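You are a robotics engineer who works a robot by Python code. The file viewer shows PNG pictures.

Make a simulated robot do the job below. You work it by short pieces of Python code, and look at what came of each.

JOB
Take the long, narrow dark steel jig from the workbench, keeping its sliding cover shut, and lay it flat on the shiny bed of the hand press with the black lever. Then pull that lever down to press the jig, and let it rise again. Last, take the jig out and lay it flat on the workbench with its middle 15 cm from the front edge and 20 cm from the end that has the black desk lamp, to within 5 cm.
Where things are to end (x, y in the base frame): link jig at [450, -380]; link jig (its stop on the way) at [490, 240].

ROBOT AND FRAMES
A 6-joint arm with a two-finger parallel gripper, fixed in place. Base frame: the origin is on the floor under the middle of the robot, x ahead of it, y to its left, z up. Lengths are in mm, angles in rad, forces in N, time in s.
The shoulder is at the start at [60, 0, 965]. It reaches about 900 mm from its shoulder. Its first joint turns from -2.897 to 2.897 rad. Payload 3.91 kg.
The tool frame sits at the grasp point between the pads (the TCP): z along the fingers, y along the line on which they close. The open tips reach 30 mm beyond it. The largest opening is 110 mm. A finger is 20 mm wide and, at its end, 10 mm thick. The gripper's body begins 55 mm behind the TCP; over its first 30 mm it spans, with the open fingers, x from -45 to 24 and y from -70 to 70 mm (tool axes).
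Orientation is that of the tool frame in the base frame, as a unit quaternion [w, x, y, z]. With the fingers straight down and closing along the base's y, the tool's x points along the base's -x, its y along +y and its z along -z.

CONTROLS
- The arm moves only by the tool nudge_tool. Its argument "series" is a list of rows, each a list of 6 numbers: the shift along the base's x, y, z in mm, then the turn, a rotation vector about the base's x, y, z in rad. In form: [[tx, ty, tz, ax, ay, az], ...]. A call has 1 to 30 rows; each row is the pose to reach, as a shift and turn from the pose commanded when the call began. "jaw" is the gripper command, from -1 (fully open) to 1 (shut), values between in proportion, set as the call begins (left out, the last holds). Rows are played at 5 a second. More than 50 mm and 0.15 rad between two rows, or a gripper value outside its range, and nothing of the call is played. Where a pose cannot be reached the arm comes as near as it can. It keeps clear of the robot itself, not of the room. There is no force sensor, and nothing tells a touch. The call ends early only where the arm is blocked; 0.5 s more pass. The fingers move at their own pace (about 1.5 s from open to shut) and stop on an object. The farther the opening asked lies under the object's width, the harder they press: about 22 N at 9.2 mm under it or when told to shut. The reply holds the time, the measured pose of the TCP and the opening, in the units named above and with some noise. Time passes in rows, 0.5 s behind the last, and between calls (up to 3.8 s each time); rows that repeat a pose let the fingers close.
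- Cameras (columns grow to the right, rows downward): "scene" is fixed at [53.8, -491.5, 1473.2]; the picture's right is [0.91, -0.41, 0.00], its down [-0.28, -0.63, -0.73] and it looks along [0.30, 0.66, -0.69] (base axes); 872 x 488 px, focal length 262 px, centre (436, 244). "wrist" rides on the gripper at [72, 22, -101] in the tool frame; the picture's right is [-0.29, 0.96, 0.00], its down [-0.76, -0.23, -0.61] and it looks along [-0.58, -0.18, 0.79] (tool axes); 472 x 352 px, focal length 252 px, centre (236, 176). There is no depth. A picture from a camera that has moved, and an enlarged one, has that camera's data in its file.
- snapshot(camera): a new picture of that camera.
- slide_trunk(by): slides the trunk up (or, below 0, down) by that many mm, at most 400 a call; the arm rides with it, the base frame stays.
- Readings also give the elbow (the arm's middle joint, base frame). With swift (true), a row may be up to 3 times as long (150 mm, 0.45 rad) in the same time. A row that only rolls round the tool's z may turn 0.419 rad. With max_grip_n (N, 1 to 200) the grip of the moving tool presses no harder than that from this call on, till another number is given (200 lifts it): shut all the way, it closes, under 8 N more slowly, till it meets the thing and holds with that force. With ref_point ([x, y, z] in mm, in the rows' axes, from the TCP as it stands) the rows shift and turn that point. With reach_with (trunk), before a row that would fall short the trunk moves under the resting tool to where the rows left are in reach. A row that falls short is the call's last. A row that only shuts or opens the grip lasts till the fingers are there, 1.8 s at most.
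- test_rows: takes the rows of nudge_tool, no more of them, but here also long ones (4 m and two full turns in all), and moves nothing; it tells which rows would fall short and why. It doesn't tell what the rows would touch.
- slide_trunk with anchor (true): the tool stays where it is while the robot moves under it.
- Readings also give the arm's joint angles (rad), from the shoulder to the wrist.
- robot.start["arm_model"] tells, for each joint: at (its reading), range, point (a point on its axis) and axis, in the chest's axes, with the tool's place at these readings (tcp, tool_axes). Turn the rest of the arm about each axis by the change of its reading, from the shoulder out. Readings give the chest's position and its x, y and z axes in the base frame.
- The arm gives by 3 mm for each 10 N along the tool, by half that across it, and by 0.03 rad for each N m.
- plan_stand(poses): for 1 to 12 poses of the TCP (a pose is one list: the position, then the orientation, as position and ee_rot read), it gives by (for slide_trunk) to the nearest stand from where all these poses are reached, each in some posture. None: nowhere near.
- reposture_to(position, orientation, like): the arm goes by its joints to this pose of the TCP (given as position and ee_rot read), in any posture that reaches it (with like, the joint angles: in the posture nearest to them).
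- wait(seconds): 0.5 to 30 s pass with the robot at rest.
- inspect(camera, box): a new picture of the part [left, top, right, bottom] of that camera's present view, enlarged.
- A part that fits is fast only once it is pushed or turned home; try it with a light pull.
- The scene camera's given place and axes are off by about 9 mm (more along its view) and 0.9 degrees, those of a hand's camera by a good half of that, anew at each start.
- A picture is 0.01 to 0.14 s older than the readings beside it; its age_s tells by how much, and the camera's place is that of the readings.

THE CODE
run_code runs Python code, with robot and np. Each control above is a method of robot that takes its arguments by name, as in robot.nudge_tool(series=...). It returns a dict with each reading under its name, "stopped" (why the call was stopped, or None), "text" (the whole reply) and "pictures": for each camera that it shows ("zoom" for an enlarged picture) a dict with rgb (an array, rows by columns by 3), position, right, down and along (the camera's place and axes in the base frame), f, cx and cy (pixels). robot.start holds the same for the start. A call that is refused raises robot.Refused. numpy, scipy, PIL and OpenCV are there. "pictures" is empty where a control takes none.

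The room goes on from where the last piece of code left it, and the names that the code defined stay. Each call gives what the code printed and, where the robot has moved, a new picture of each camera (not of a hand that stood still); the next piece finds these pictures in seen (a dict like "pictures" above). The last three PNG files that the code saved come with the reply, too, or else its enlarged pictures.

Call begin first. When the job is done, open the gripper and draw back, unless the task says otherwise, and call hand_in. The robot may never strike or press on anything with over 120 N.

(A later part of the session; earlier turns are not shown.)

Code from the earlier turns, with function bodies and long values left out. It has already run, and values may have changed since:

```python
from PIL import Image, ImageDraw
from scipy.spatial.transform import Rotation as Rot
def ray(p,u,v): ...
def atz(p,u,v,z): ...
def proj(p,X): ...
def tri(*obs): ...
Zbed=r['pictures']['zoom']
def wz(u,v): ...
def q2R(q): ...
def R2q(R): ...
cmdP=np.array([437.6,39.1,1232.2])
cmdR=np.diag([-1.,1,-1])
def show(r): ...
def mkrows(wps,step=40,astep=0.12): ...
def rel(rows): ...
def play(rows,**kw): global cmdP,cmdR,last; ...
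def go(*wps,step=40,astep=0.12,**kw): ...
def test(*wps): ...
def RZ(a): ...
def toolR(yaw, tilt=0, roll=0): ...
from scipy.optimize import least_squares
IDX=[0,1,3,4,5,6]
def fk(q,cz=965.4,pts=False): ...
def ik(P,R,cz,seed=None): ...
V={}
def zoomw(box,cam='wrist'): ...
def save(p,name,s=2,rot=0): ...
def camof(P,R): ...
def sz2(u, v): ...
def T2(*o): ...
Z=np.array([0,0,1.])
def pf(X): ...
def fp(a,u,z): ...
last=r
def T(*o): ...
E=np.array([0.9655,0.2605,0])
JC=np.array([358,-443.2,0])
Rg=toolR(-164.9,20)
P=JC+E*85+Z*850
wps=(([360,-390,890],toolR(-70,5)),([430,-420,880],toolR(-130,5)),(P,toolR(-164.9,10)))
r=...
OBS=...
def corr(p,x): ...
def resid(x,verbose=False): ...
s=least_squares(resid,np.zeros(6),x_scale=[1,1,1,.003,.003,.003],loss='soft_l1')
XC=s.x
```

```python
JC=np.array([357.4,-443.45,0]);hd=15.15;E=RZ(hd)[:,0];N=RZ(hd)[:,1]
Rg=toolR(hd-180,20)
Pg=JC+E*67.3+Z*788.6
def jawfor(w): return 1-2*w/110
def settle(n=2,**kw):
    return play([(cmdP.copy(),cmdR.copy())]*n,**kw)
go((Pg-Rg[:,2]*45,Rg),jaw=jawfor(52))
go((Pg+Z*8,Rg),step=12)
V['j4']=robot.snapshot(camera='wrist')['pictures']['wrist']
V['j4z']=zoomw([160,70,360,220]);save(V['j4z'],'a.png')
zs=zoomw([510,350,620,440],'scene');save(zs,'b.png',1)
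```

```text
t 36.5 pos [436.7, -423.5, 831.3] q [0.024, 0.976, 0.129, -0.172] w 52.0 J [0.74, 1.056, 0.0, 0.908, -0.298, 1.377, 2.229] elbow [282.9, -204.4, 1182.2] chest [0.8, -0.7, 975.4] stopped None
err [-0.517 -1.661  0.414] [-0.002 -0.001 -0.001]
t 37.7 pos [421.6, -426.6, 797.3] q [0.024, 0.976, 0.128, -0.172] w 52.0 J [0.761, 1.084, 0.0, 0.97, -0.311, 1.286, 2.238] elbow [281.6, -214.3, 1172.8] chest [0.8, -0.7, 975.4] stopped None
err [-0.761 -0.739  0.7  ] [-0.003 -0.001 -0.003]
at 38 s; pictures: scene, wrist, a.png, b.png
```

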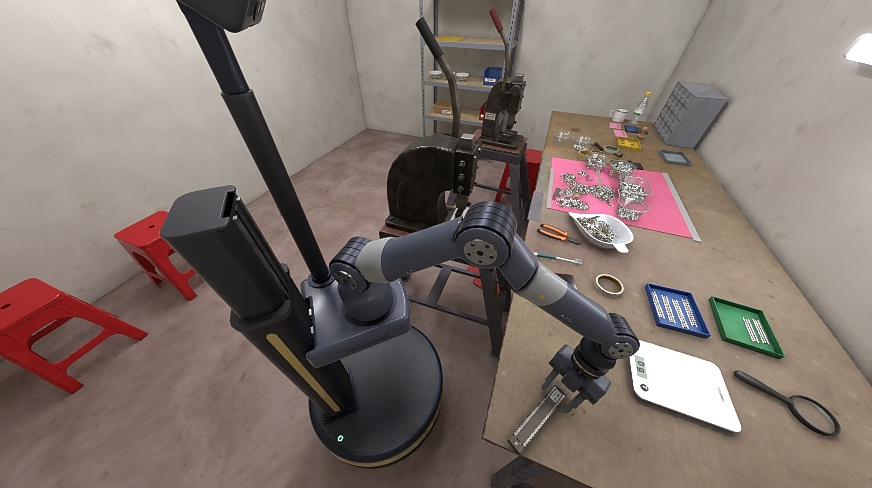

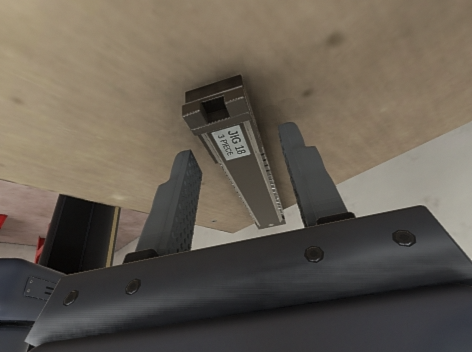

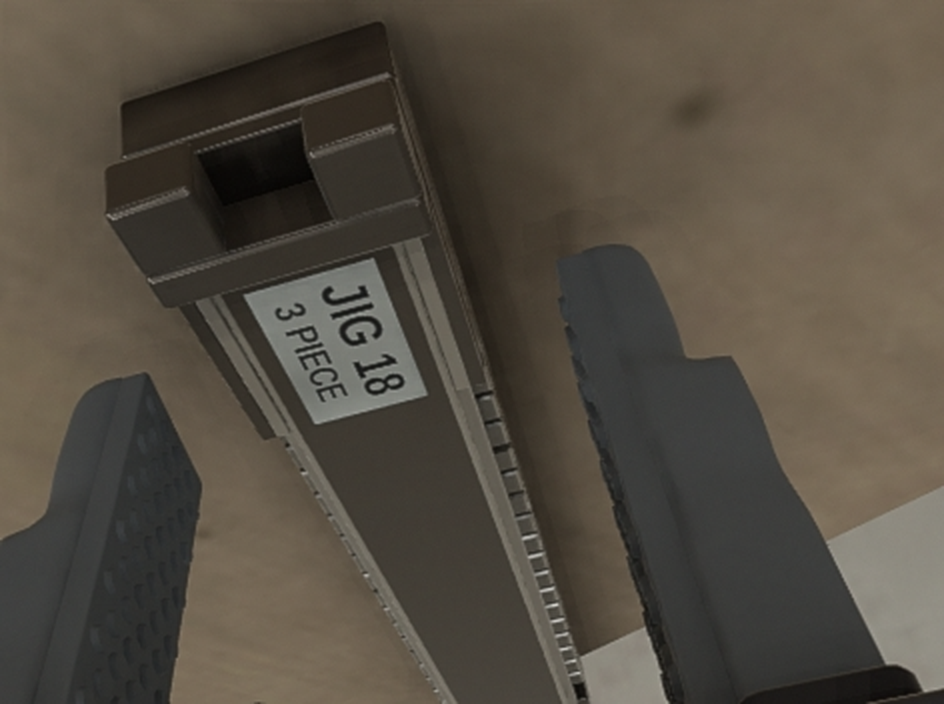

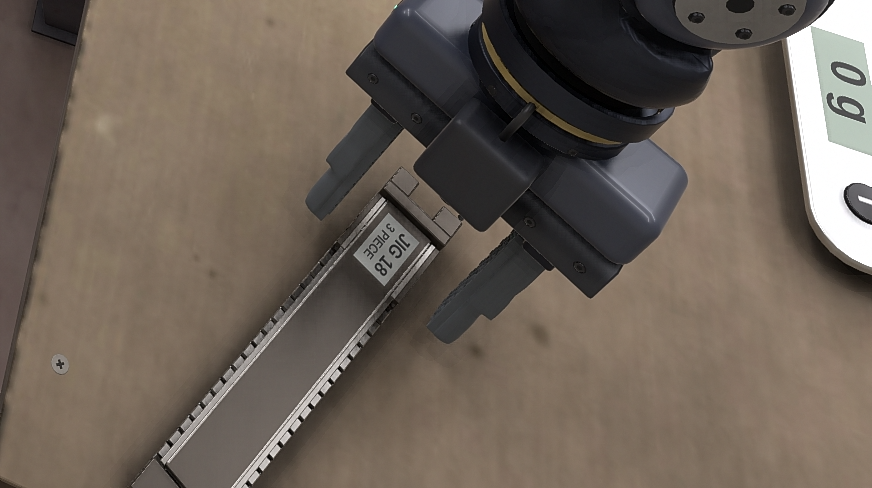

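```python
for k,o in dict(lab1=(315,424),lab2=(243,294),lab3=(428,395),lab4=(374,257),tab=(430,235),prong=(397,126),prong2=(108,219)).items(): OBS[k].append(('j4z',)+o)
OBS['baseR']=[('j3a',544,97),('j4z',383,22)];OBS['baseL']=[('j3a',238,192),('j4z',121,103)]
Pt=np.array(last['position']);Rt=q2R(last['ee_rot'])
def intool(p,P,R): return dict(position=R.T@(p['position']-P),right=R.T@p['right'],down=R.T@p['down'],along=R.T@p['along'],f=p['f'],cx=p['cx'],cy=p['cy'])
c4=intool(V['j4z'],Pt,Rt);c0=intool(V['j4'],Pt,Rt);print(c0)
FO=[(c4,(1,26),(560,258)),(c4,(1,-26),(147,373)),(c4,(-1,-26),(201,487)),(c0,(1,55),(661,222)),(c0,(-1,55),(663,281)),(c0,(1,-55),(297,323)),(c0,(-1,-55),(324,367))]
def resid2(x,verbose=False):
    out=list(resid(x[:6],verbose))
    for c,(sx,y),uv in FO:
        e=(proj(corr(c,x[:6]),[sx*x[6],y+np.sign(y)*x[8],x[7]])-np.array(uv)/2)/c['f']/0.004
        out+=list(e)
        if verbose: print(e)
    return np.r_[out,(x[6]-10)/1.5,(x[7]-30)/1,x[8]/0.5]
s=least_squares(resid2,np.r_[XC,10,30,0],x_scale=[1,1,1,.003,.003,.003,1,1,1],loss='soft_l1');XC=s.x[:6];print(s.x*[1,1,1,1000,1000,1000,1,1,1],np.sum(s.fun**2))
_=resid2(s.x,True)
```

```text
{'position': array([  72.013,   23.259, -100.653]), 'right': array([-0.29 ,  0.957,  0.001]), 'down': array([-0.76 , -0.229, -0.609]), 'along': array([-0.582, -0.177,  0.793]), 'f': 252.2, 'cx': 236.0, 'cy': 176.0}
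[-2.721 -3.893 -6.017 -5.056  7.503  1.822  9.643 28.235  0.763] 56.544426453143714
e1 [ 259.658 -454.249  766.415] [-0.3  0.8 -0.5 -0.7  0.2  0.3]
e2 [ 267.587 -484.672  765.964] [ 0.3 -0.1  0.2 -0. ]
hexb [ 270.801 -467.459  766.624] [ 0.4 -0.1  0.3 -0. ]
lab1 [ 401.417 -423.096  769.493] [ 0.7  0.5 -0.8 -0.1 -0.  -0.7  0.9  0.5]
lab2 [ 428.5   -415.642  769.328] [ 0.9  0.5 -1.  -0.1  0.2 -0.7  0.9  0.3]
lab3 [ 405.635 -438.592  769.34 ] [ 0.6  0.5 -1.   0.  -0.1 -0.7  0.6  0.3]
lab4 [ 432.773 -431.213  769.241] [ 0.9  0.6 -1.3  0.   0.1 -0.8  0.6  0.2]
tab [ 439.97  -436.912  773.532] [ 0.7  0.4 -1.1  0.3 -0.3 -0.7  0.7 -0. ]
prong [ 454.448 -433.04   772.997] [ 0.5  0.6 -1.2 -0.1 -0.2 -0.9  0.6  0.6]
prong2 [ 445.689 -402.99   773.05 ] [ 0.7  0.   0.3 -0.3  1.2  0. ]
screw [ 260.383 -404.502  750.605] [ 0.7  0.1 -0.  -0.4  0.6  0. ]
corner [ 211.844 -425.467  749.579] [-0.2  0.2 -0.1 -0.1]
bedNF [484.938 179.274 771.123] [0. 0. 0. 0.]
bedNB [423.528 235.649 771.766] [ 0.   0.1 -0.1 -0.1]
bedFF [620.526 323.76  770.855] [-0.  -0.4  0.3  0.3]
bedFB [559.853 382.2   769.555] [-0.  -0.2  0.2  0.2]
fenceNF [474.275 187.722 780.585] [ 0.   0.1 -0.  -0. ]
fenceNB [469.522 192.712 780.421] [ 0.   0.4 -0.3 -0.3]
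fenceFF [610.853 333.118 779.428] [-0.  -0.4  0.3  0.4]
fenceFB [606.211 338.402 779.221] [-0.  -0.3  0.2  0.3]
punchL [486.174 226.536 820.537] [ 0.   0.1 -0.  -0. ]
punchF [486.559 227.37  842.786] [-0.  -0.2  0.2  0.2]
punchB [471.504 241.737 842.669] [ 0.   0.2 -0.1 -0.1]
ramtop [ 549.259  281.678 1131.586] [-0.8  0.1  0.8 -0.6  0.4  0.5]
baseR [ 449.95  -434.43   749.497] [-0.3  0.   0.5 -0.1]
baseL [ 442.032 -403.376  749.952] [-0.3 -0.1  0.5  0. ]
[-2.095  0.607]
[-0.961 -0.594]
[-0.801 -0.666]
[-2.005  0.692]
[-0.715  0.498]
[-1.561 -1.107]
[-0.874 -0.374]
at 38 s; pictures: none, as the robot has not moved
```

```python
JC=np.array([356.85,-443.7,0]);hd=15.3;E=RZ(hd)[:,0];N=RZ(hd)[:,1]
Rg=toolR(hd-180,20)
Pg=JC+E*67.5+Z*783.5+np.array([0.5,0.5,0])
go((Pg,Rg),step=5)
r=settle(1,jaw=1.0);r=settle(4)
V['g0']=zoomw([160,60,360,240]);save(V['g0'],'a.png')
go((Pg+Z*12,Rg),step=3);settle(5)
V['g1']=zoomw([160,60,360,240]);save(V['g1'],'b.png')
zs=zoomw([490,360,610,460],'scene');save(zs,'c.png',1)
```

```text
t 38.8 pos [422.5, -427.6, 784.0] q [0.024, 0.976, 0.133, -0.173] w 52.0 J [0.759, 1.107, 0.0, 0.967, -0.314, 1.269, 2.238] elbow [286.3, -215.3, 1164.0] chest [0.8, -0.7, 975.4] stopped None
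err [ 0.042 -2.211  0.5  ] [-0.001  0.002  0.004]
t 39.5 pos [422.0, -426.8, 783.5] q [0.023, 0.976, 0.132, -0.174] w 31.8 J [0.759, 1.108, 0.0, 0.967, -0.312, 1.271, 2.239] elbow [286.3, -215.3, 1164.0] chest [0.9, -0.6, 975.4] stopped None
err [-0.458 -1.411  0.   ] [0.    0.004 0.002]
t 40.4 pos [422.2, -427.0, 783.5] q [0.022, 0.976, 0.13, -0.174] w 31.8 J [0.759, 1.11, 0.0, 0.963, -0.312, 1.272, 2.239] elbow [287.5, -216.3, 1161.0] chest [0.7, -0.6, 975.4] stopped None
err [-0.258 -1.611  0.   ] [ 0.001  0.004 -0.003]
t 41.6 pos [422.8, -426.4, 795.2] q [0.021, 0.976, 0.133, -0.17] w 31.7 J [0.761, 1.082, 0.0, 0.969, -0.305, 1.288, 2.227] elbow [279.3, -215.4, 1170.9] chest [0.9, -0.9, 975.4] stopped None
err [ 0.342 -1.011 -0.3  ] [ 0.005 -0.003  0.003]
t 42.7 pos [422.9, -426.3, 794.8] q [0.022, 0.976, 0.133, -0.172] w 31.8 J [0.761, 1.084, 0.0, 0.969, -0.307, 1.288, 2.229] elbow [284.8, -213.6, 1173.0] chest [0.7, -0.6, 975.7] stopped None
err [ 0.442 -0.911 -0.7  ] [0.003 0.    0.003]
at 43 s; pictures: scene, wrist, a.png, b.png, c.png
```

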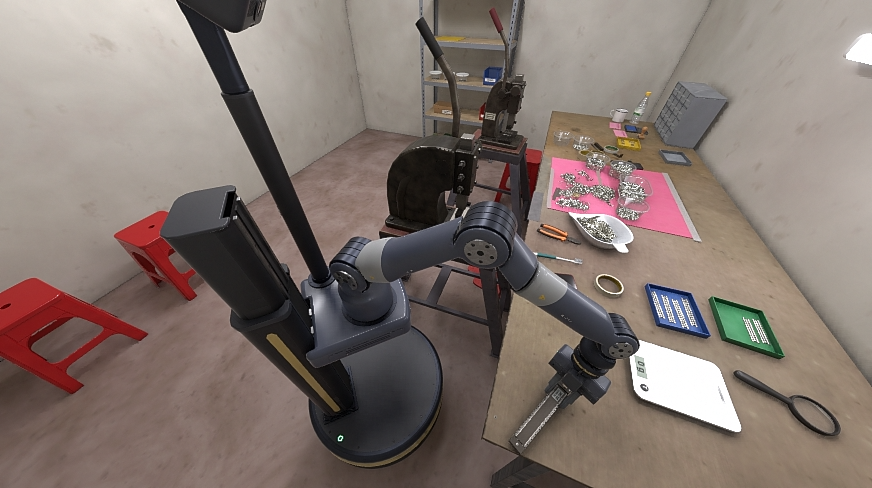

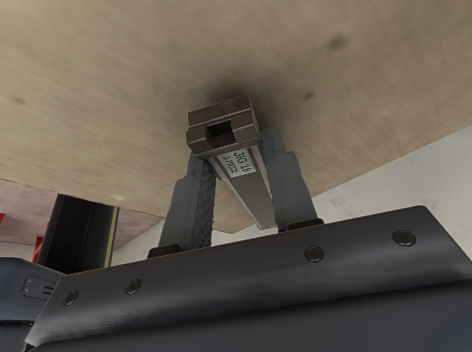

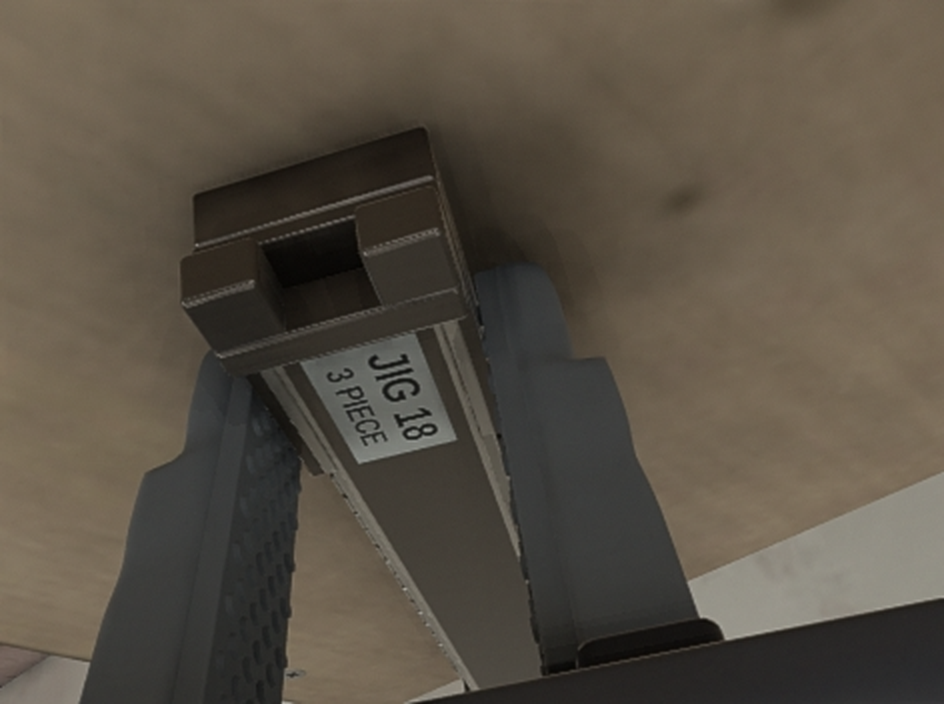

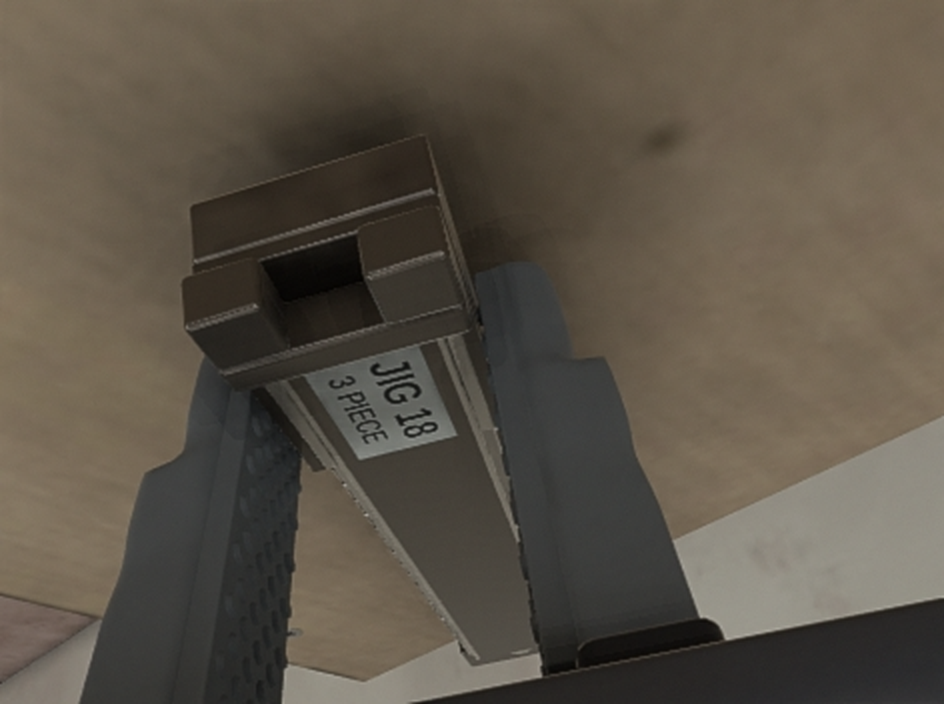

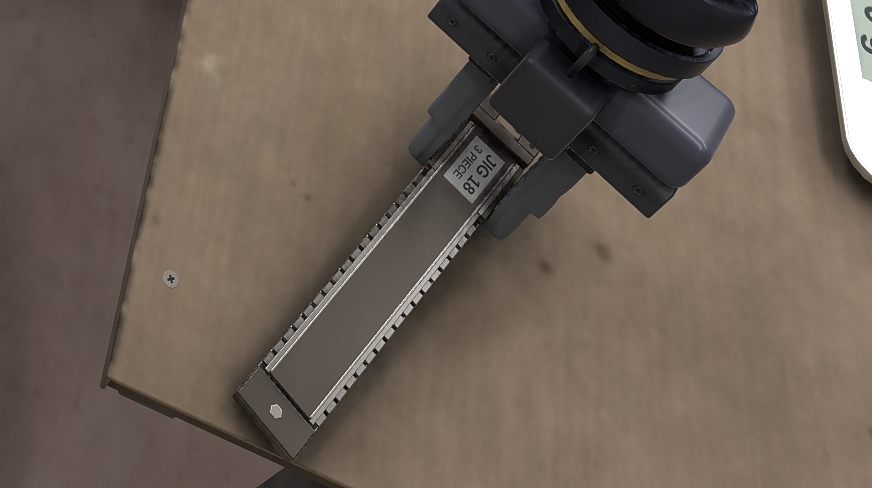

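```python
go((Pg+Z*0.3,Rg),step=3)
settle(3,jaw=jawfor(50))
go((Pg+Z*10,Rg),step=5)
TH=25
def gpose(C,hd,s,z0,th=TH,clr=1.8):
    # C: jig middle; hd: heading toward the tab end; s: tip centre's place along the jig
    R=toolR(hd-180,th);e=RZ(hd)[:,0]
    tip=np.array([C[0],C[1],0])+e*s+Z*(z0+clr+10*np.sin(np.radians(th)))
    return tip-30*R[:,2],R
Pg2,Rg2=gpose(JC+[0.3,0.6,0],hd,3,750)
go((Pg2+Z*10,Rg2),step=15)
V['g2']=zoomw([130,10,370,230]);save(V['g2'],'a.png')
zs=zoomw([490,360,610,460],'scene');save(zs,'c.png',1)
```

```text
t 43.8 pos [423.0, -426.9, 784.7] q [0.023, 0.975, 0.131, -0.177] w 31.5 J [0.757, 1.108, 0.0, 0.962, -0.318, 1.279, 2.239] elbow [285.5, -214.4, 1163.7] chest [0.7, -0.5, 975.7] stopped None
err [ 0.542 -1.511  0.9  ] [-0.001  0.01  -0.   ]
t 45.0 pos [422.1, -426.7, 783.8] q [0.021, 0.976, 0.132, -0.172] w 49.5 J [0.761, 1.107, 0.0, 0.967, -0.307, 1.269, 2.232] elbow [284.6, -216.0, 1164.6] chest [0.5, -0.4, 975.7] stopped None
err [-0.358 -1.311  0.   ] [0.004 0.    0.001]
t 45.9 pos [421.7, -426.1, 793.8] q [0.022, 0.976, 0.132, -0.171] w 49.5 J [0.761, 1.089, 0.0, 0.967, -0.305, 1.285, 2.227] elbow [287.5, -212.1, 1170.1] chest [0.5, -0.4, 975.7] stopped None
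err [-0.758 -0.711  0.3  ] [ 0.003 -0.002  0.001]
t 47.0 pos [371.2, -440.2, 793.6] q [0.03, 0.968, 0.131, -0.213] w 49.5 J [0.813, 1.056, 0.0, 1.065, -0.401, 1.258, 2.229] elbow [266.6, -220.3, 1180.4] chest [0.3, -0.4, 975.7] stopped None
err [-1.073 -1.237  0.385] [-0.001 -0.003  0.002]
at 47 s; pictures: scene, wrist, a.png, c.png
```

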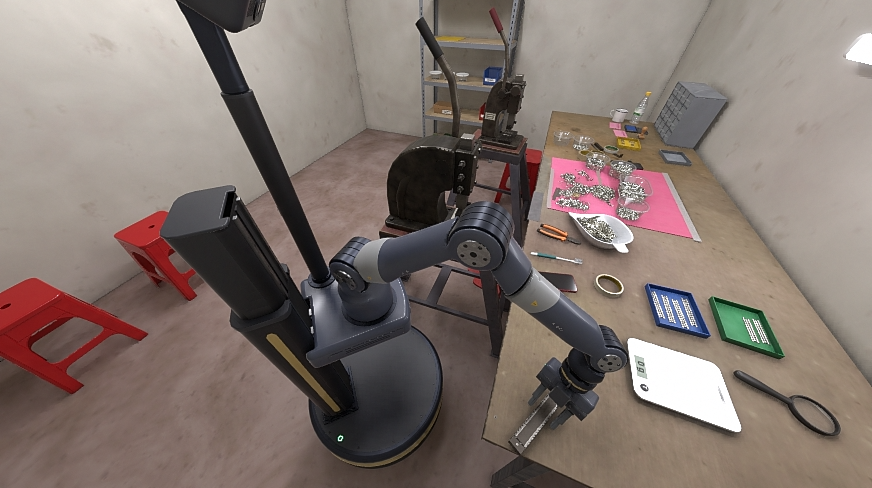

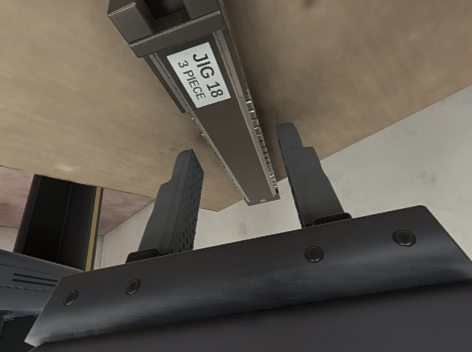

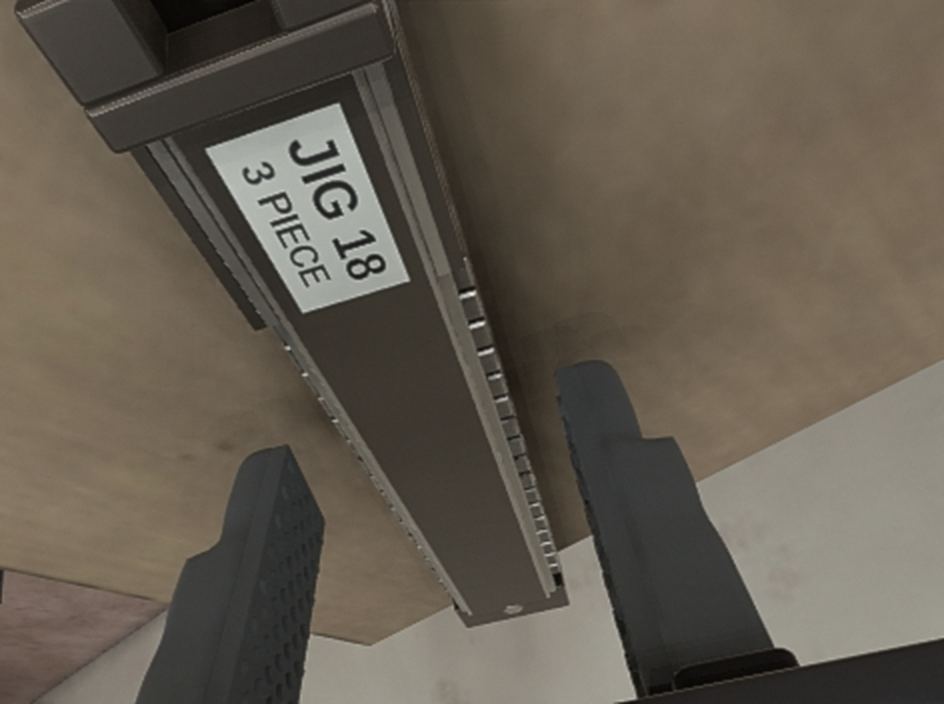

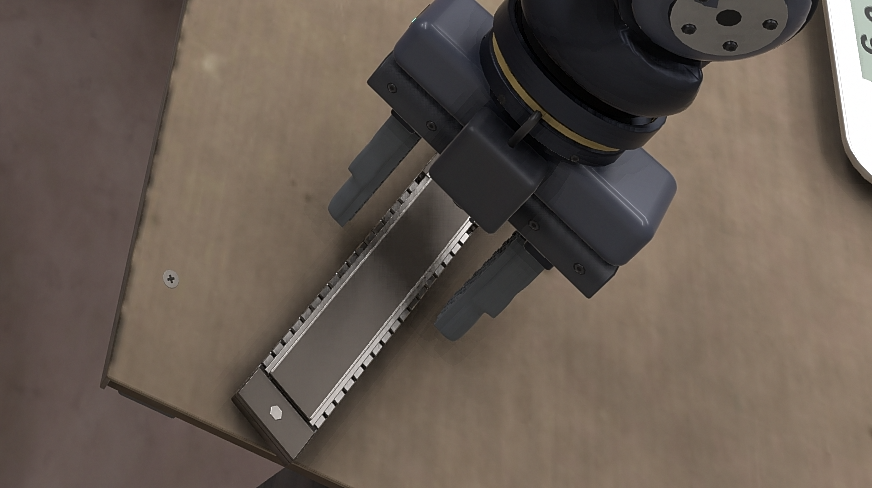

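```python
go((Pg2,Rg2),step=4)
r=settle(1,jaw=1.0);r=settle(4)
V['g3']=robot.snapshot(camera='wrist')['pictures']['wrist'];save(V['g3'],'a.png')
go((Pg2+Z*15,Rg2),step=3);settle(8)
V['g4']=robot.snapshot(camera='wrist')['pictures']['wrist'];save(V['g4'],'b.png')
zs=zoomw([490,360,610,460],'scene');save(zs,'c.png',1)
```

```text
t 47.9 pos [371.3, -439.2, 782.7] q [0.03, 0.968, 0.131, -0.213] w 49.5 J [0.812, 1.073, 0.0, 1.065, -0.403, 1.243, 2.238] elbow [269.8, -223.0, 1176.1] chest [0.4, -0.4, 975.7] stopped None
err [-0.973 -0.237 -0.515] [-0.001 -0.003  0.002]
t 48.7 pos [373.8, -441.0, 783.9] q [0.03, 0.968, 0.131, -0.213] w 31.8 J [0.812, 1.075, 0.0, 1.059, -0.403, 1.246, 2.236] elbow [272.0, -222.6, 1173.8] chest [0.4, -0.4, 975.7] stopped None
err [ 1.527 -2.037  0.685] [-0.001 -0.003  0.002]
t 49.6 pos [373.8, -441.0, 783.9] q [0.03, 0.968, 0.131, -0.213] w 31.9 J [0.812, 1.075, 0.0, 1.059, -0.403, 1.246, 2.236] elbow [272.0, -222.6, 1173.8] chest [0.4, -0.4, 975.7] stopped None
err [ 1.527 -2.037  0.685] [-0.001 -0.003  0.002]
t 50.9 pos [372.4, -441.8, 797.7] q [0.028, 0.968, 0.132, -0.213] w 31.9 J [0.813, 1.049, 0.0, 1.061, -0.398, 1.269, 2.224] elbow [268.1, -219.0, 1183.4] chest [0.6, -0.7, 975.7] stopped None
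err [ 0.127 -2.837 -0.515] [ 0.003 -0.003  0.004]
t 52.6 pos [372.5, -441.9, 797.4] q [0.029, 0.968, 0.132, -0.213] w 31.9 J [0.813, 1.049, 0.0, 1.061, -0.398, 1.269, 2.224] elbow [267.0, -216.3, 1181.4] chest [0.6, -0.7, 975.7] stopped None
err [ 0.227 -2.937 -0.815] [ 0.001 -0.003  0.004]
at 53 s; pictures: scene, wrist, a.png, b.png, c.png
```

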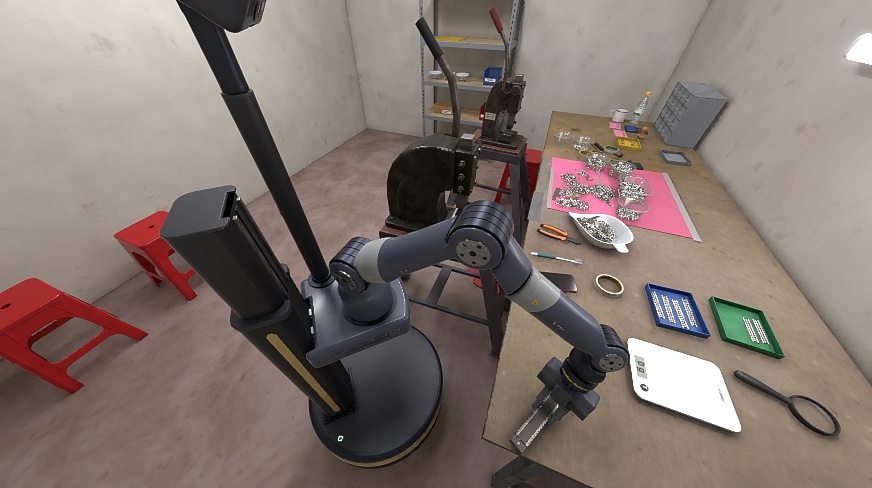

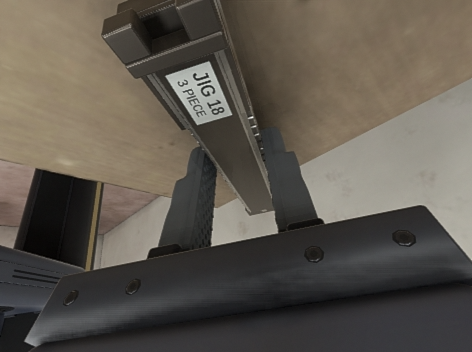

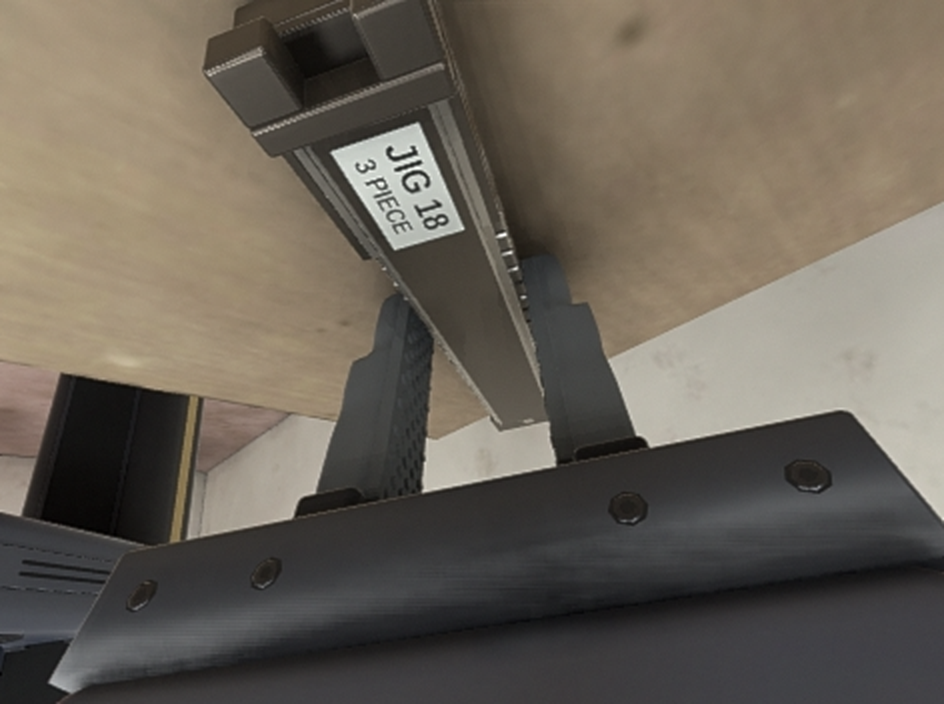

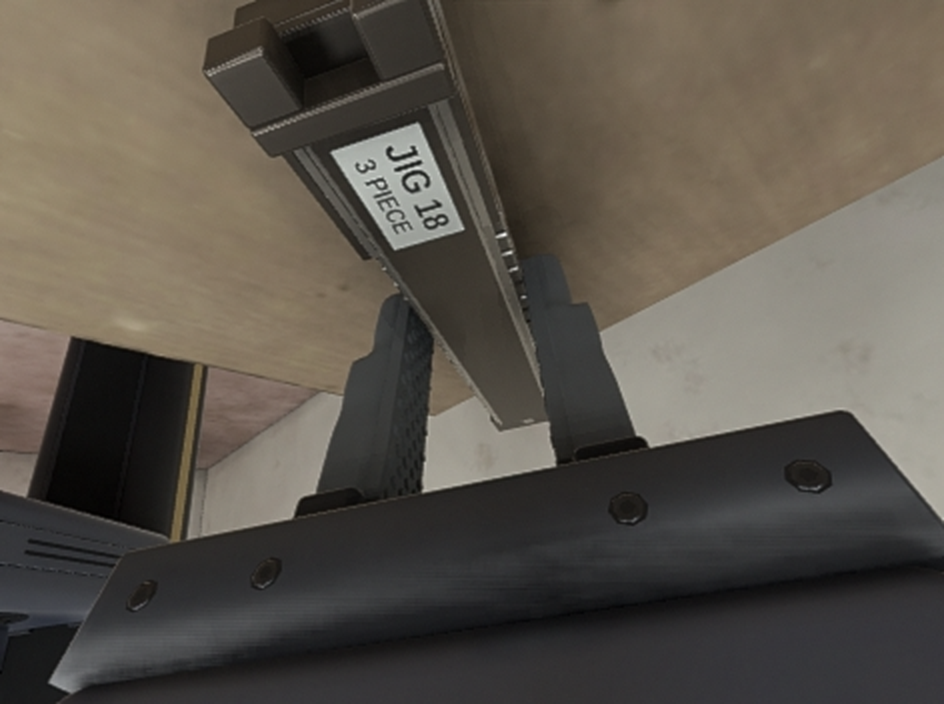

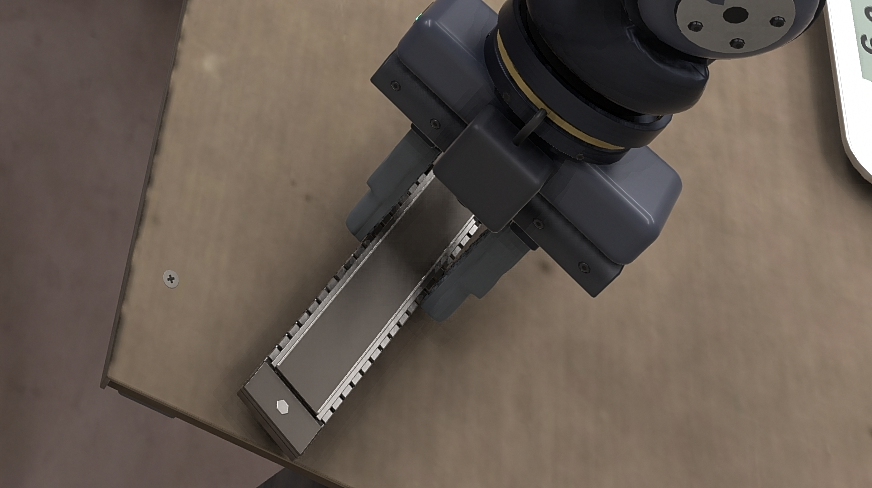

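```python
def C(p): return corr(p,XC)
def Tc(*o): return tri(*[(C(V[k]),u/2,v/2) for k,u,v in o])
B={k:Tc(*OBS[k])[0] for k in ['bedNF','bedNB','bedFF','bedFB','fenceNB','fenceFB','punchL','punchF','punchB']}
O=(B['bedNF']+B['bedNB']+B['bedFF']+B['bedFB'])/4;print(O);O[2]=0
d=(B['bedFF']+B['bedFB']-B['bedNF']-B['bedNB']);d2=(B['bedNF']+B['bedFF']-B['bedNB']-B['bedFB'])
print(np.degrees(np.arctan2(d[1],d[0])),np.degrees(np.arctan2(d2[1],d2[0]))+90)
PH=np.degrees(np.arctan2(d[1],d[0]));U=RZ(PH)[:,0];A=-RZ(PH)[:,1]
for k,v in B.items(): print(k,pf(v))
print('target',pf([490,240,0]))
def jpath(rows,cz,seed=None):
    q=np.array(last['joint angles']) if seed is None else seed
    out=[]
    for P,R in rows:
        q,e=ik(P,R,cz,q);out.append(np.r_[q[IDX],e])
    return np.array(out)
wps=(([390,-420,870],Rg2),([450,-350,880],toolR(-110,25)),([480,-250,880],toolR(-50,25)),([470,-100,880],toolR(0,25)),(fp(-10,-225,870),toolR(PH,25)),(fp(-10,-97,817),toolR(PH,25)))
rows=mkrows(wps,40,0.15)
for cz in (975,880):
    print(cz);print(jpath(rows,cz)[::2])
```

```text
[522.211 280.221 770.825]
46.945827310239245 46.75738776382836
bedNF [ 41.68  -99.208 771.123]
bedNB [-41.68  -99.939 771.766]
bedFF [ 42.115  98.933 770.855]
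bedFB [-42.115 100.215 769.555]
fenceNB [ 21.24  -99.914 780.421]
fenceFB [ 21.659  99.859 779.221]
punchL [ 10.318 -63.83  820.537]
punchF [ 10.03  -62.958 842.786]
punchB [-10.78  -62.738 842.669]
target [  3.921 -51.38    0.   ]
975
[[ 0.787  0.992  1.052 -0.387  1.342  2.223  0.   ]
 [ 0.731  0.908  1.086 -0.403  1.359  2.135  0.   ]
 [ 0.669  0.851  1.186 -0.451  1.242  1.974  0.   ]
 [ 0.615  0.796  1.279 -0.489  1.121  1.806  0.   ]
 [ 0.568  0.745  1.361 -0.514  0.999  1.627  0.   ]
 [ 0.526  0.676  1.486 -0.528  0.842  1.424  0.   ]
 [ 0.495  0.618  1.589 -0.508  0.695  1.182  0.   ]
 [ 0.473  0.572  1.668 -0.426  0.565  0.872  0.   ]
 [ 0.44   0.52   1.755 -0.273  0.461  0.507  0.   ]
 [ 0.388  0.464  1.846 -0.054  0.396  0.093  0.   ]
 [ 0.33   0.424  1.908  0.206  0.387 -0.359  0.   ]
 [ 0.247  0.373  1.993  0.401  0.393 -0.706  0.   ]
 [ 0.119  0.309  2.1    0.529  0.388 -0.927  0.   ]
 [-0.045  0.266  2.173  0.611  0.388 -1.073  0.   ]
 [-0.242  0.251  2.208  0.659  0.386 -1.155  0.   ]
 [-0.357  0.444  2.059  0.671  0.307 -1.073  0.   ]
 [-0.435  0.617  1.881  0.6    0.283 -0.933  0.   ]]
880
[[ 0.787  0.867  0.975 -0.377  1.53   2.148  0.   ]
 [ 0.731  0.799  0.979 -0.394  1.559  2.051  0.   ]
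 [ 0.669  0.735  1.081 -0.429  1.443  1.877  0.   ]
 [ 0.615  0.674  1.173 -0.452  1.324  1.697  0.   ]
 [ 0.568  0.618  1.254 -0.458  1.206  1.504  0.   ]
 [ 0.526  0.538  1.379 -0.446  1.058  1.283  0.   ]
 [ 0.495  0.47   1.481 -0.401  0.925  1.027  0.   ]
 [ 0.473  0.416  1.559 -0.31   0.813  0.723  0.   ]
 [ 0.44   0.354  1.643 -0.181  0.732  0.396  0.   ]
 [ 0.388  0.286  1.731 -0.033  0.689  0.069  0.   ]
 [ 0.33   0.239  1.79   0.122  0.687 -0.262  0.   ]
 [ 0.246  0.173  1.871  0.234  0.701 -0.512  0.   ]
 [ 0.119  0.087  1.971  0.297  0.711 -0.659  0.   ]
 [-0.045  0.027  2.04   0.334  0.723 -0.752  0.   ]
 [-0.242  0.001  2.074  0.354  0.726 -0.803  0.   ]
 [-0.357  0.204  1.963  0.337  0.606 -0.705  0.   ]
 [-0.435  0.396  1.816  0.311  0.543 -0.619  0.   ]]
at 53 s; pictures: none, as the robot has not moved
```

```python
go(([380,-435,830],Rg2),([390,-420,870],Rg2),step=12)
go(([450,-350,880],toolR(-110,25)),([480,-250,880],toolR(-50,25)),step=20,astep=0.08)
V['c1']=robot.snapshot(camera='wrist')['pictures']['wrist']
go(([470,-100,880],toolR(0,25)),(fp(-10,-225,870),toolR(PH,25)),step=20,astep=0.08)
V['c2']=robot.snapshot(camera='wrist')['pictures']['wrist'];save(V['c2'],'a.png')
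```

```text
t 54.4 pos [389.4, -422.5, 869.9] q [0.029, 0.968, 0.132, -0.213] w 31.9 J [0.768, 0.935, 0.0, 1.037, -0.375, 1.41, 2.21] elbow [258.6, -190.2, 1216.8] chest [0.6, -0.5, 975.7] stopped None
err [-0.6 -2.5 -0.1] [ 0.001 -0.003  0.004]
t 59.9 pos [480.2, -250.2, 880.4] q [0.197, 0.414, 0.884, -0.091] w 31.9 J [0.471, 0.552, 0.0, 1.702, -0.344, 0.508, 0.674] elbow [208.3, -75.2, 1300.8] chest [1.2, -0.2, 975.1] stopped None
err [ 0.2 -0.2  0.4] [ 0.001 -0.002 -0.003]
t 65.9 pos [361.0, 123.2, 869.5] q [0.197, -0.388, 0.897, 0.084] w 31.9 J [-0.239, 0.248, 0.0, 2.21, 0.646, 0.386, -1.143] elbow [117.4, 13.4, 1335.2] chest [-0.0, 0.9, 976.4] stopped None
err [-0.299  0.562 -0.5  ] [-0.005  0.002 -0.003]
at 66 s; pictures: scene, wrist, a.png
```

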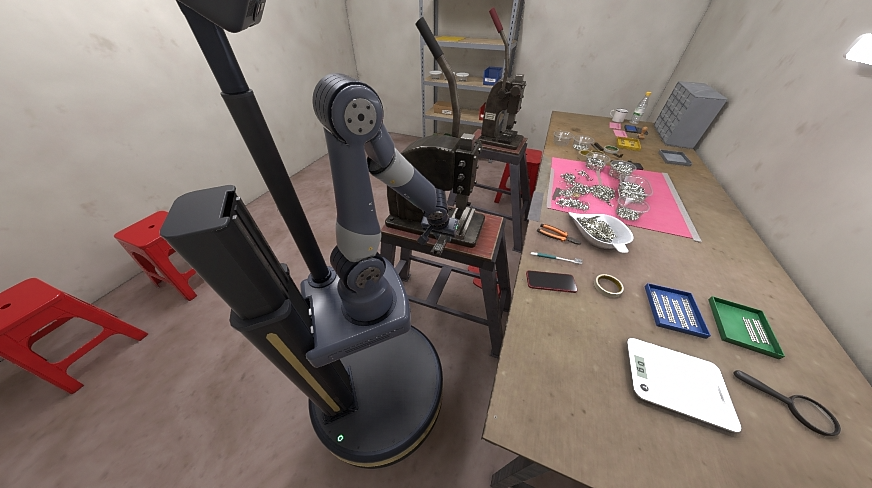

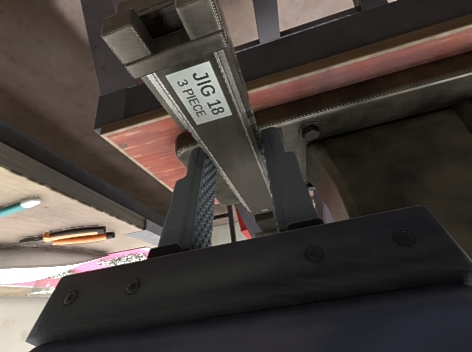

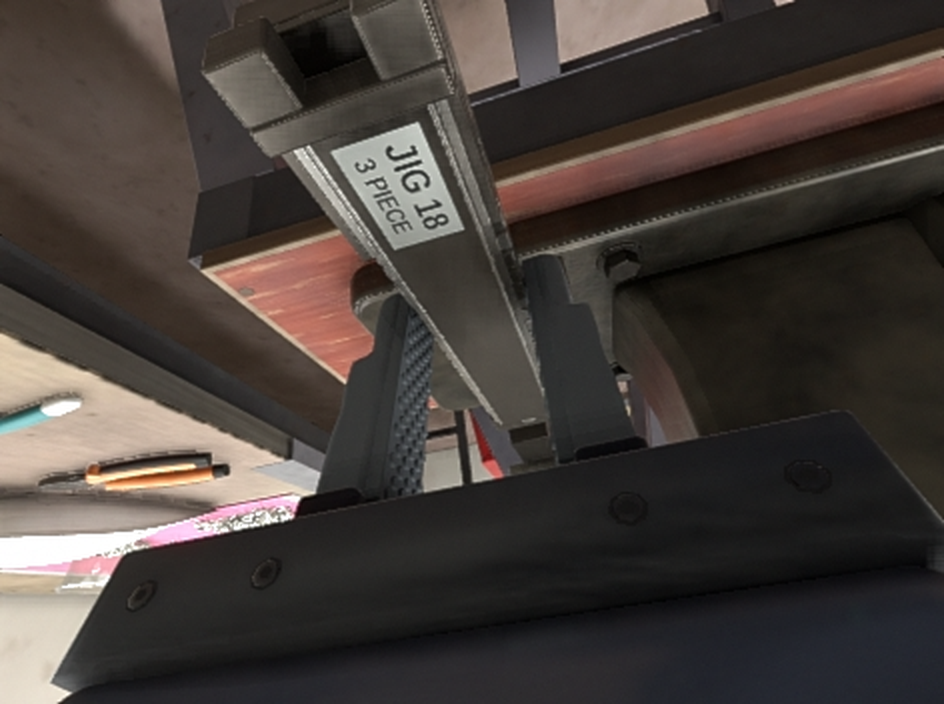

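```python
Rb=toolR(PH,25)
go((fp(-11,-225,819),Rb),(fp(-11,-175,819),Rb),step=12)
def overlay(p,segs,name,s=2):
    im=Image.fromarray(np.asarray(p['rgb']).astype('uint8'));im=im.resize((im.width*s,im.height*s),Image.LANCZOS);dr=ImageDraw.Draw(im)
    c=C(p) if p['rgb'].shape[1]==472 else p
    for a,b in segs: dr.line([tuple(proj(c,a)*s),tuple(proj(c,b)*s)],fill=(0,255,0),width=1)
    im.save(name)
def rect(a0,a1,u0,u1,z):
    P=[fp(a0,u0,z),fp(a1,u0,z),fp(a1,u1,z),fp(a0,u1,z)];return [(P[i],P[(i+1)%4]) for i in range(4)]
SEG=rect(-42,42,-100,100,771)+rect(21.4,28.2,-100,100,780)+rect(-10.5,10.5,-63,63,820.5)
V['c3']=zoomw([140,90,340,240]);overlay(V['c3'],SEG,'a.png')
zs=zoomw([410,180,500,260],'scene');save(zs,'c.png',1)
```

```text
t 68.3 pos [395.3, 158.4, 818.5] q [0.199, -0.386, 0.897, 0.086] w 31.9 J [-0.33, 0.496, 0.0, 2.115, 0.97, 0.243, -1.403] elbow [200.0, 49.5, 1308.5] chest [0.2, 1.1, 976.4] stopped None
err [ 0.597 -1.457 -0.5  ] [ 0.001  0.    -0.006]
at 68 s; pictures: scene, wrist, a.png, c.png
```

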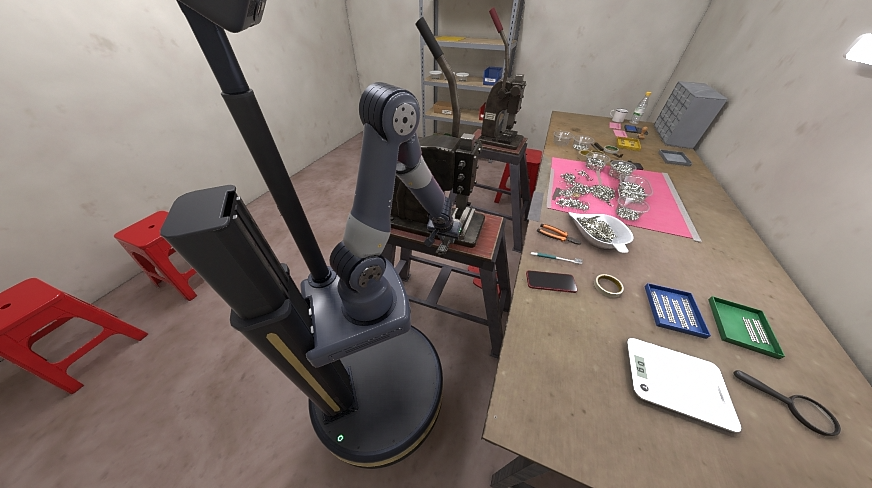

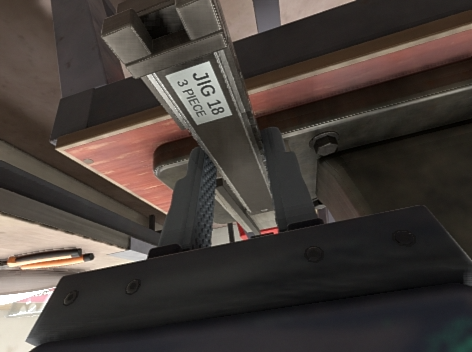

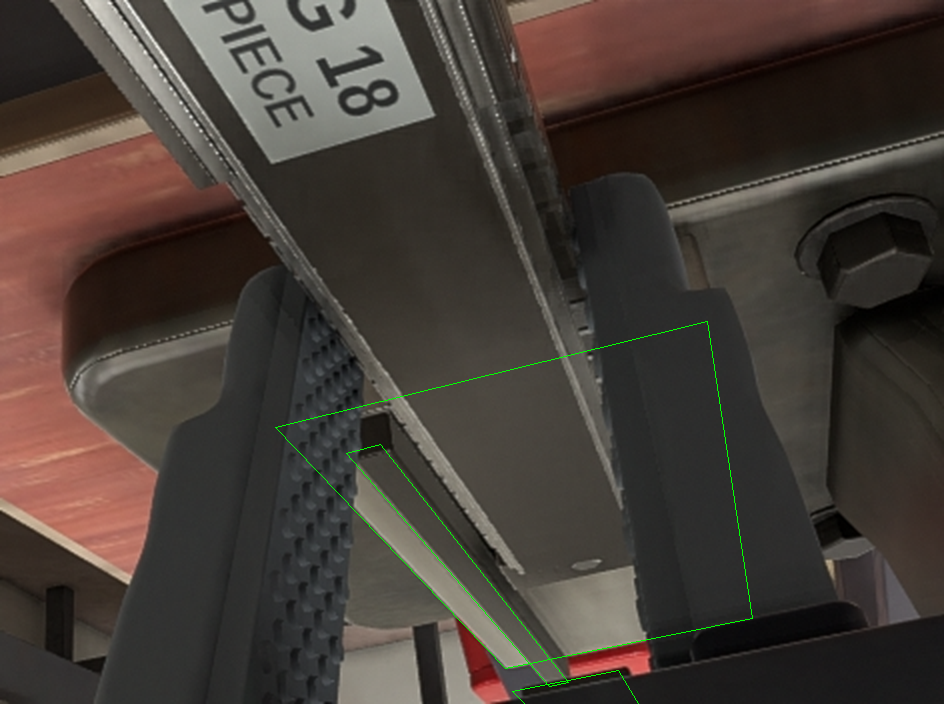

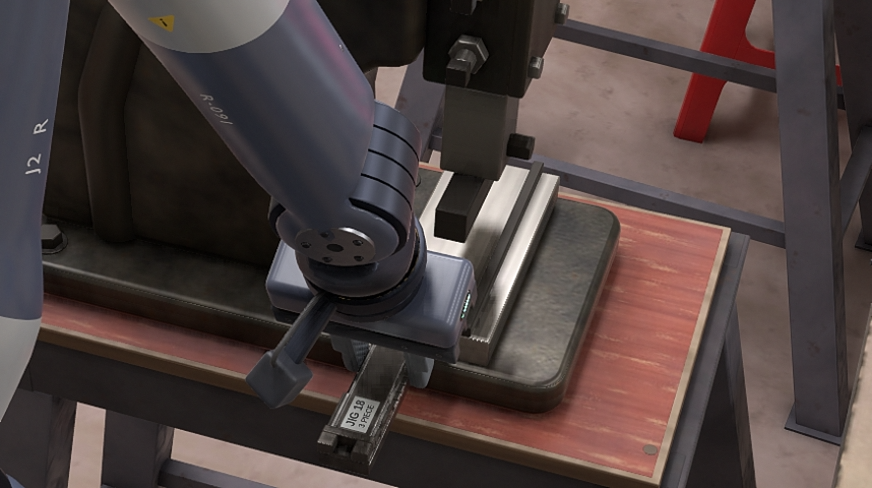

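```python
X,e=tri((Zbed,426,45),(C(V['p5']),645/2,428/2));print('low bolt',pf(X),e)
X,e=tri((Zbed,501,76),(C(V['p5']),566/2,390/2));print('housing corner',pf(X),e)
Pf=fp(-13,-93,819)
for n,p in dict(bodyfront=[-45,0,-55],bodyfront2=[-45,0,-85],flange=[-45,0,-135],wrist=[-55,0,-205]).items(): print(n,pf(Pf+Rb@np.array(p)))
go((fp(-13,-125,818),Rb),step=10)
V['c4']=zoomw([140,90,340,240]);overlay(V['c4'],SEG,'a.png')
zs=zoomw([410,170,500,250],'scene');save(zs,'c.png',1)
```

```text
low bolt [ -7.    -73.872 954.924] [array([ 0.1, -2. ]), array([ 0.1, -0.8])]
housing corner [ 28.41  -42.498 924.179] [array([-0. , -2.1]), array([ 0.1, -0.8])]
bodyfront [-13.    -75.46  887.865]
bodyfront2 [-13.    -88.139 915.054]
flange [ -13.    -109.27   960.369]
wrist [ -13.    -129.79  1028.037]
t 70.1 pos [427.5, 196.4, 818.0] q [0.199, -0.386, 0.897, 0.086] w 31.9 J [-0.407, 0.567, 0.0, 1.974, 0.728, 0.257, -1.084] elbow [215.8, 68.5, 1298.6] chest [0.2, 1.2, 976.4] stopped None
err [ 0.124 -1.357  0.   ] [ 0.001  0.    -0.006]
at 70 s; pictures: scene, wrist, a.png, c.png
```

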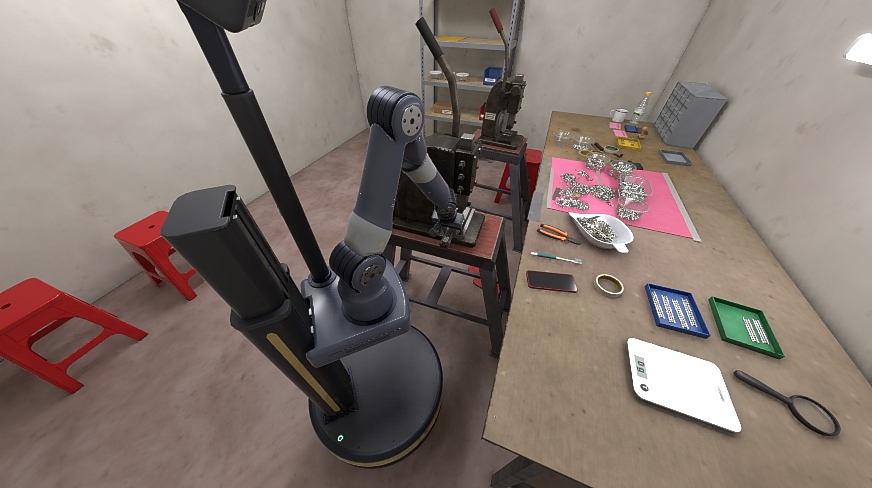

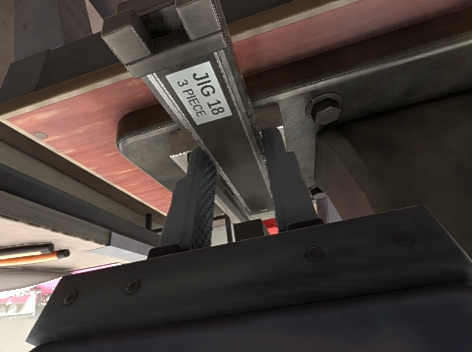

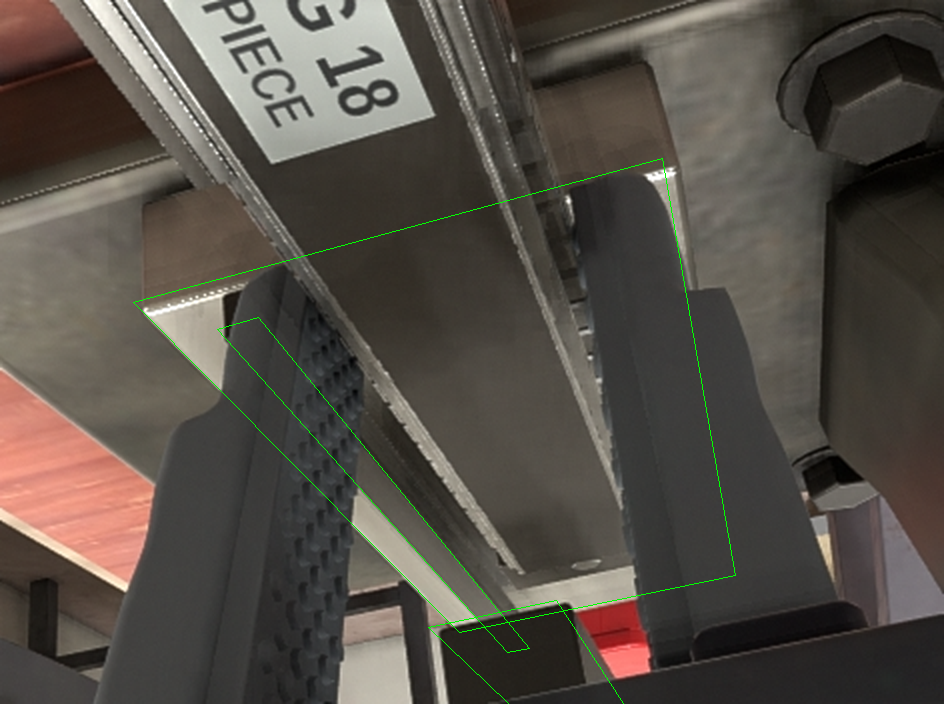

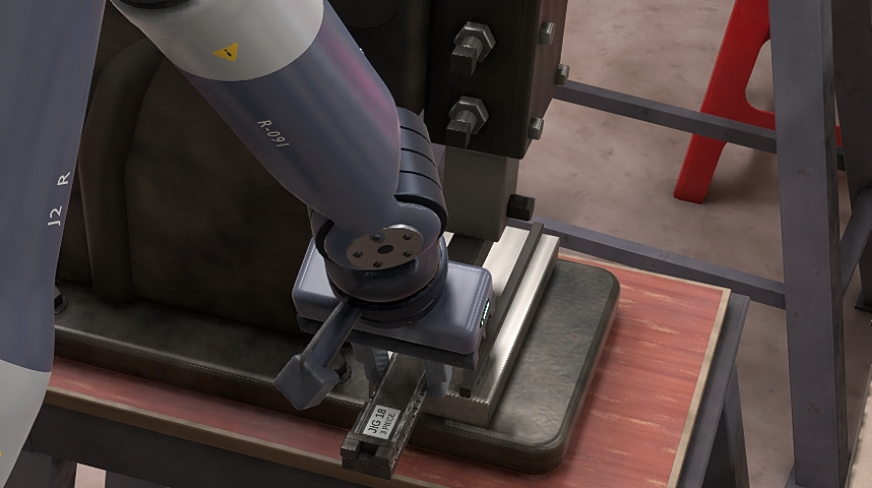

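```python
go((fp(-14,-91,817),Rb),step=8)
go((fp(-14,-91,809),Rb),step=3)
V['c5']=robot.snapshot(camera='wrist')['pictures']['wrist']
for z in (806.5,805,804):
    go((fp(-14,-91,z),Rb),step=1.5)
V['c6']=robot.snapshot(camera='wrist')['pictures']['wrist'];overlay(V['c6'],SEG,'a.png')
zs=zoomw([420,180,500,250],'scene');save(zs,'c.png',1)
```

```text
t 71.5 pos [449.4, 222.1, 817.4] q [0.199, -0.386, 0.897, 0.086] w 31.9 J [-0.445, 0.62, 0.0, 1.874, 0.586, 0.283, -0.904] elbow [228.7, 78.9, 1288.6] chest [0.3, 1.3, 976.4] stopped None
err [-0.457 -1.184  0.4  ] [ 0.001  0.    -0.006]
t 72.3 pos [449.4, 222.3, 808.7] q [0.199, -0.386, 0.897, 0.086] w 31.9 J [-0.445, 0.641, 0.0, 1.878, 0.635, 0.264, -0.958] elbow [232.4, 81.6, 1286.3] chest [0.4, 1.3, 976.4] stopped None
err [-0.457 -0.984 -0.3  ] [ 0.001  0.    -0.006]
t 73.7 pos [449.1, 222.5, 805.8] q [0.199, -0.386, 0.897, 0.086] w 31.9 J [-0.447, 0.646, 0.0, 1.878, 0.648, 0.257, -0.969] elbow [237.4, 83.5, 1284.9] chest [0.3, 1.3, 976.4] stopped None
err [-0.757 -0.784 -0.7  ] [ 0.001  0.    -0.006]
t 74.4 pos [448.7, 221.5, 805.0] q [0.199, -0.386, 0.897, 0.085] w 31.9 J [-0.445, 0.646, 0.0, 1.88, 0.654, 0.257, -0.977] elbow [237.4, 83.5, 1284.9] chest [0.3, 1.3, 976.4] stopped None
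err [-1.157 -1.784  0.   ] [-0.001 -0.001 -0.007]
t 74.8 pos [448.3, 221.9, 804.6] q [0.199, -0.386, 0.897, 0.086] w 31.9 J [-0.445, 0.649, 0.0, 1.878, 0.658, 0.255, -0.979] elbow [237.5, 82.1, 1286.0] chest [0.1, 1.2, 976.5] stopped None
err [-1.557 -1.384  0.6  ] [ 0.001  0.    -0.006]
at 75 s; pictures: scene, wrist, a.png, c.png
```

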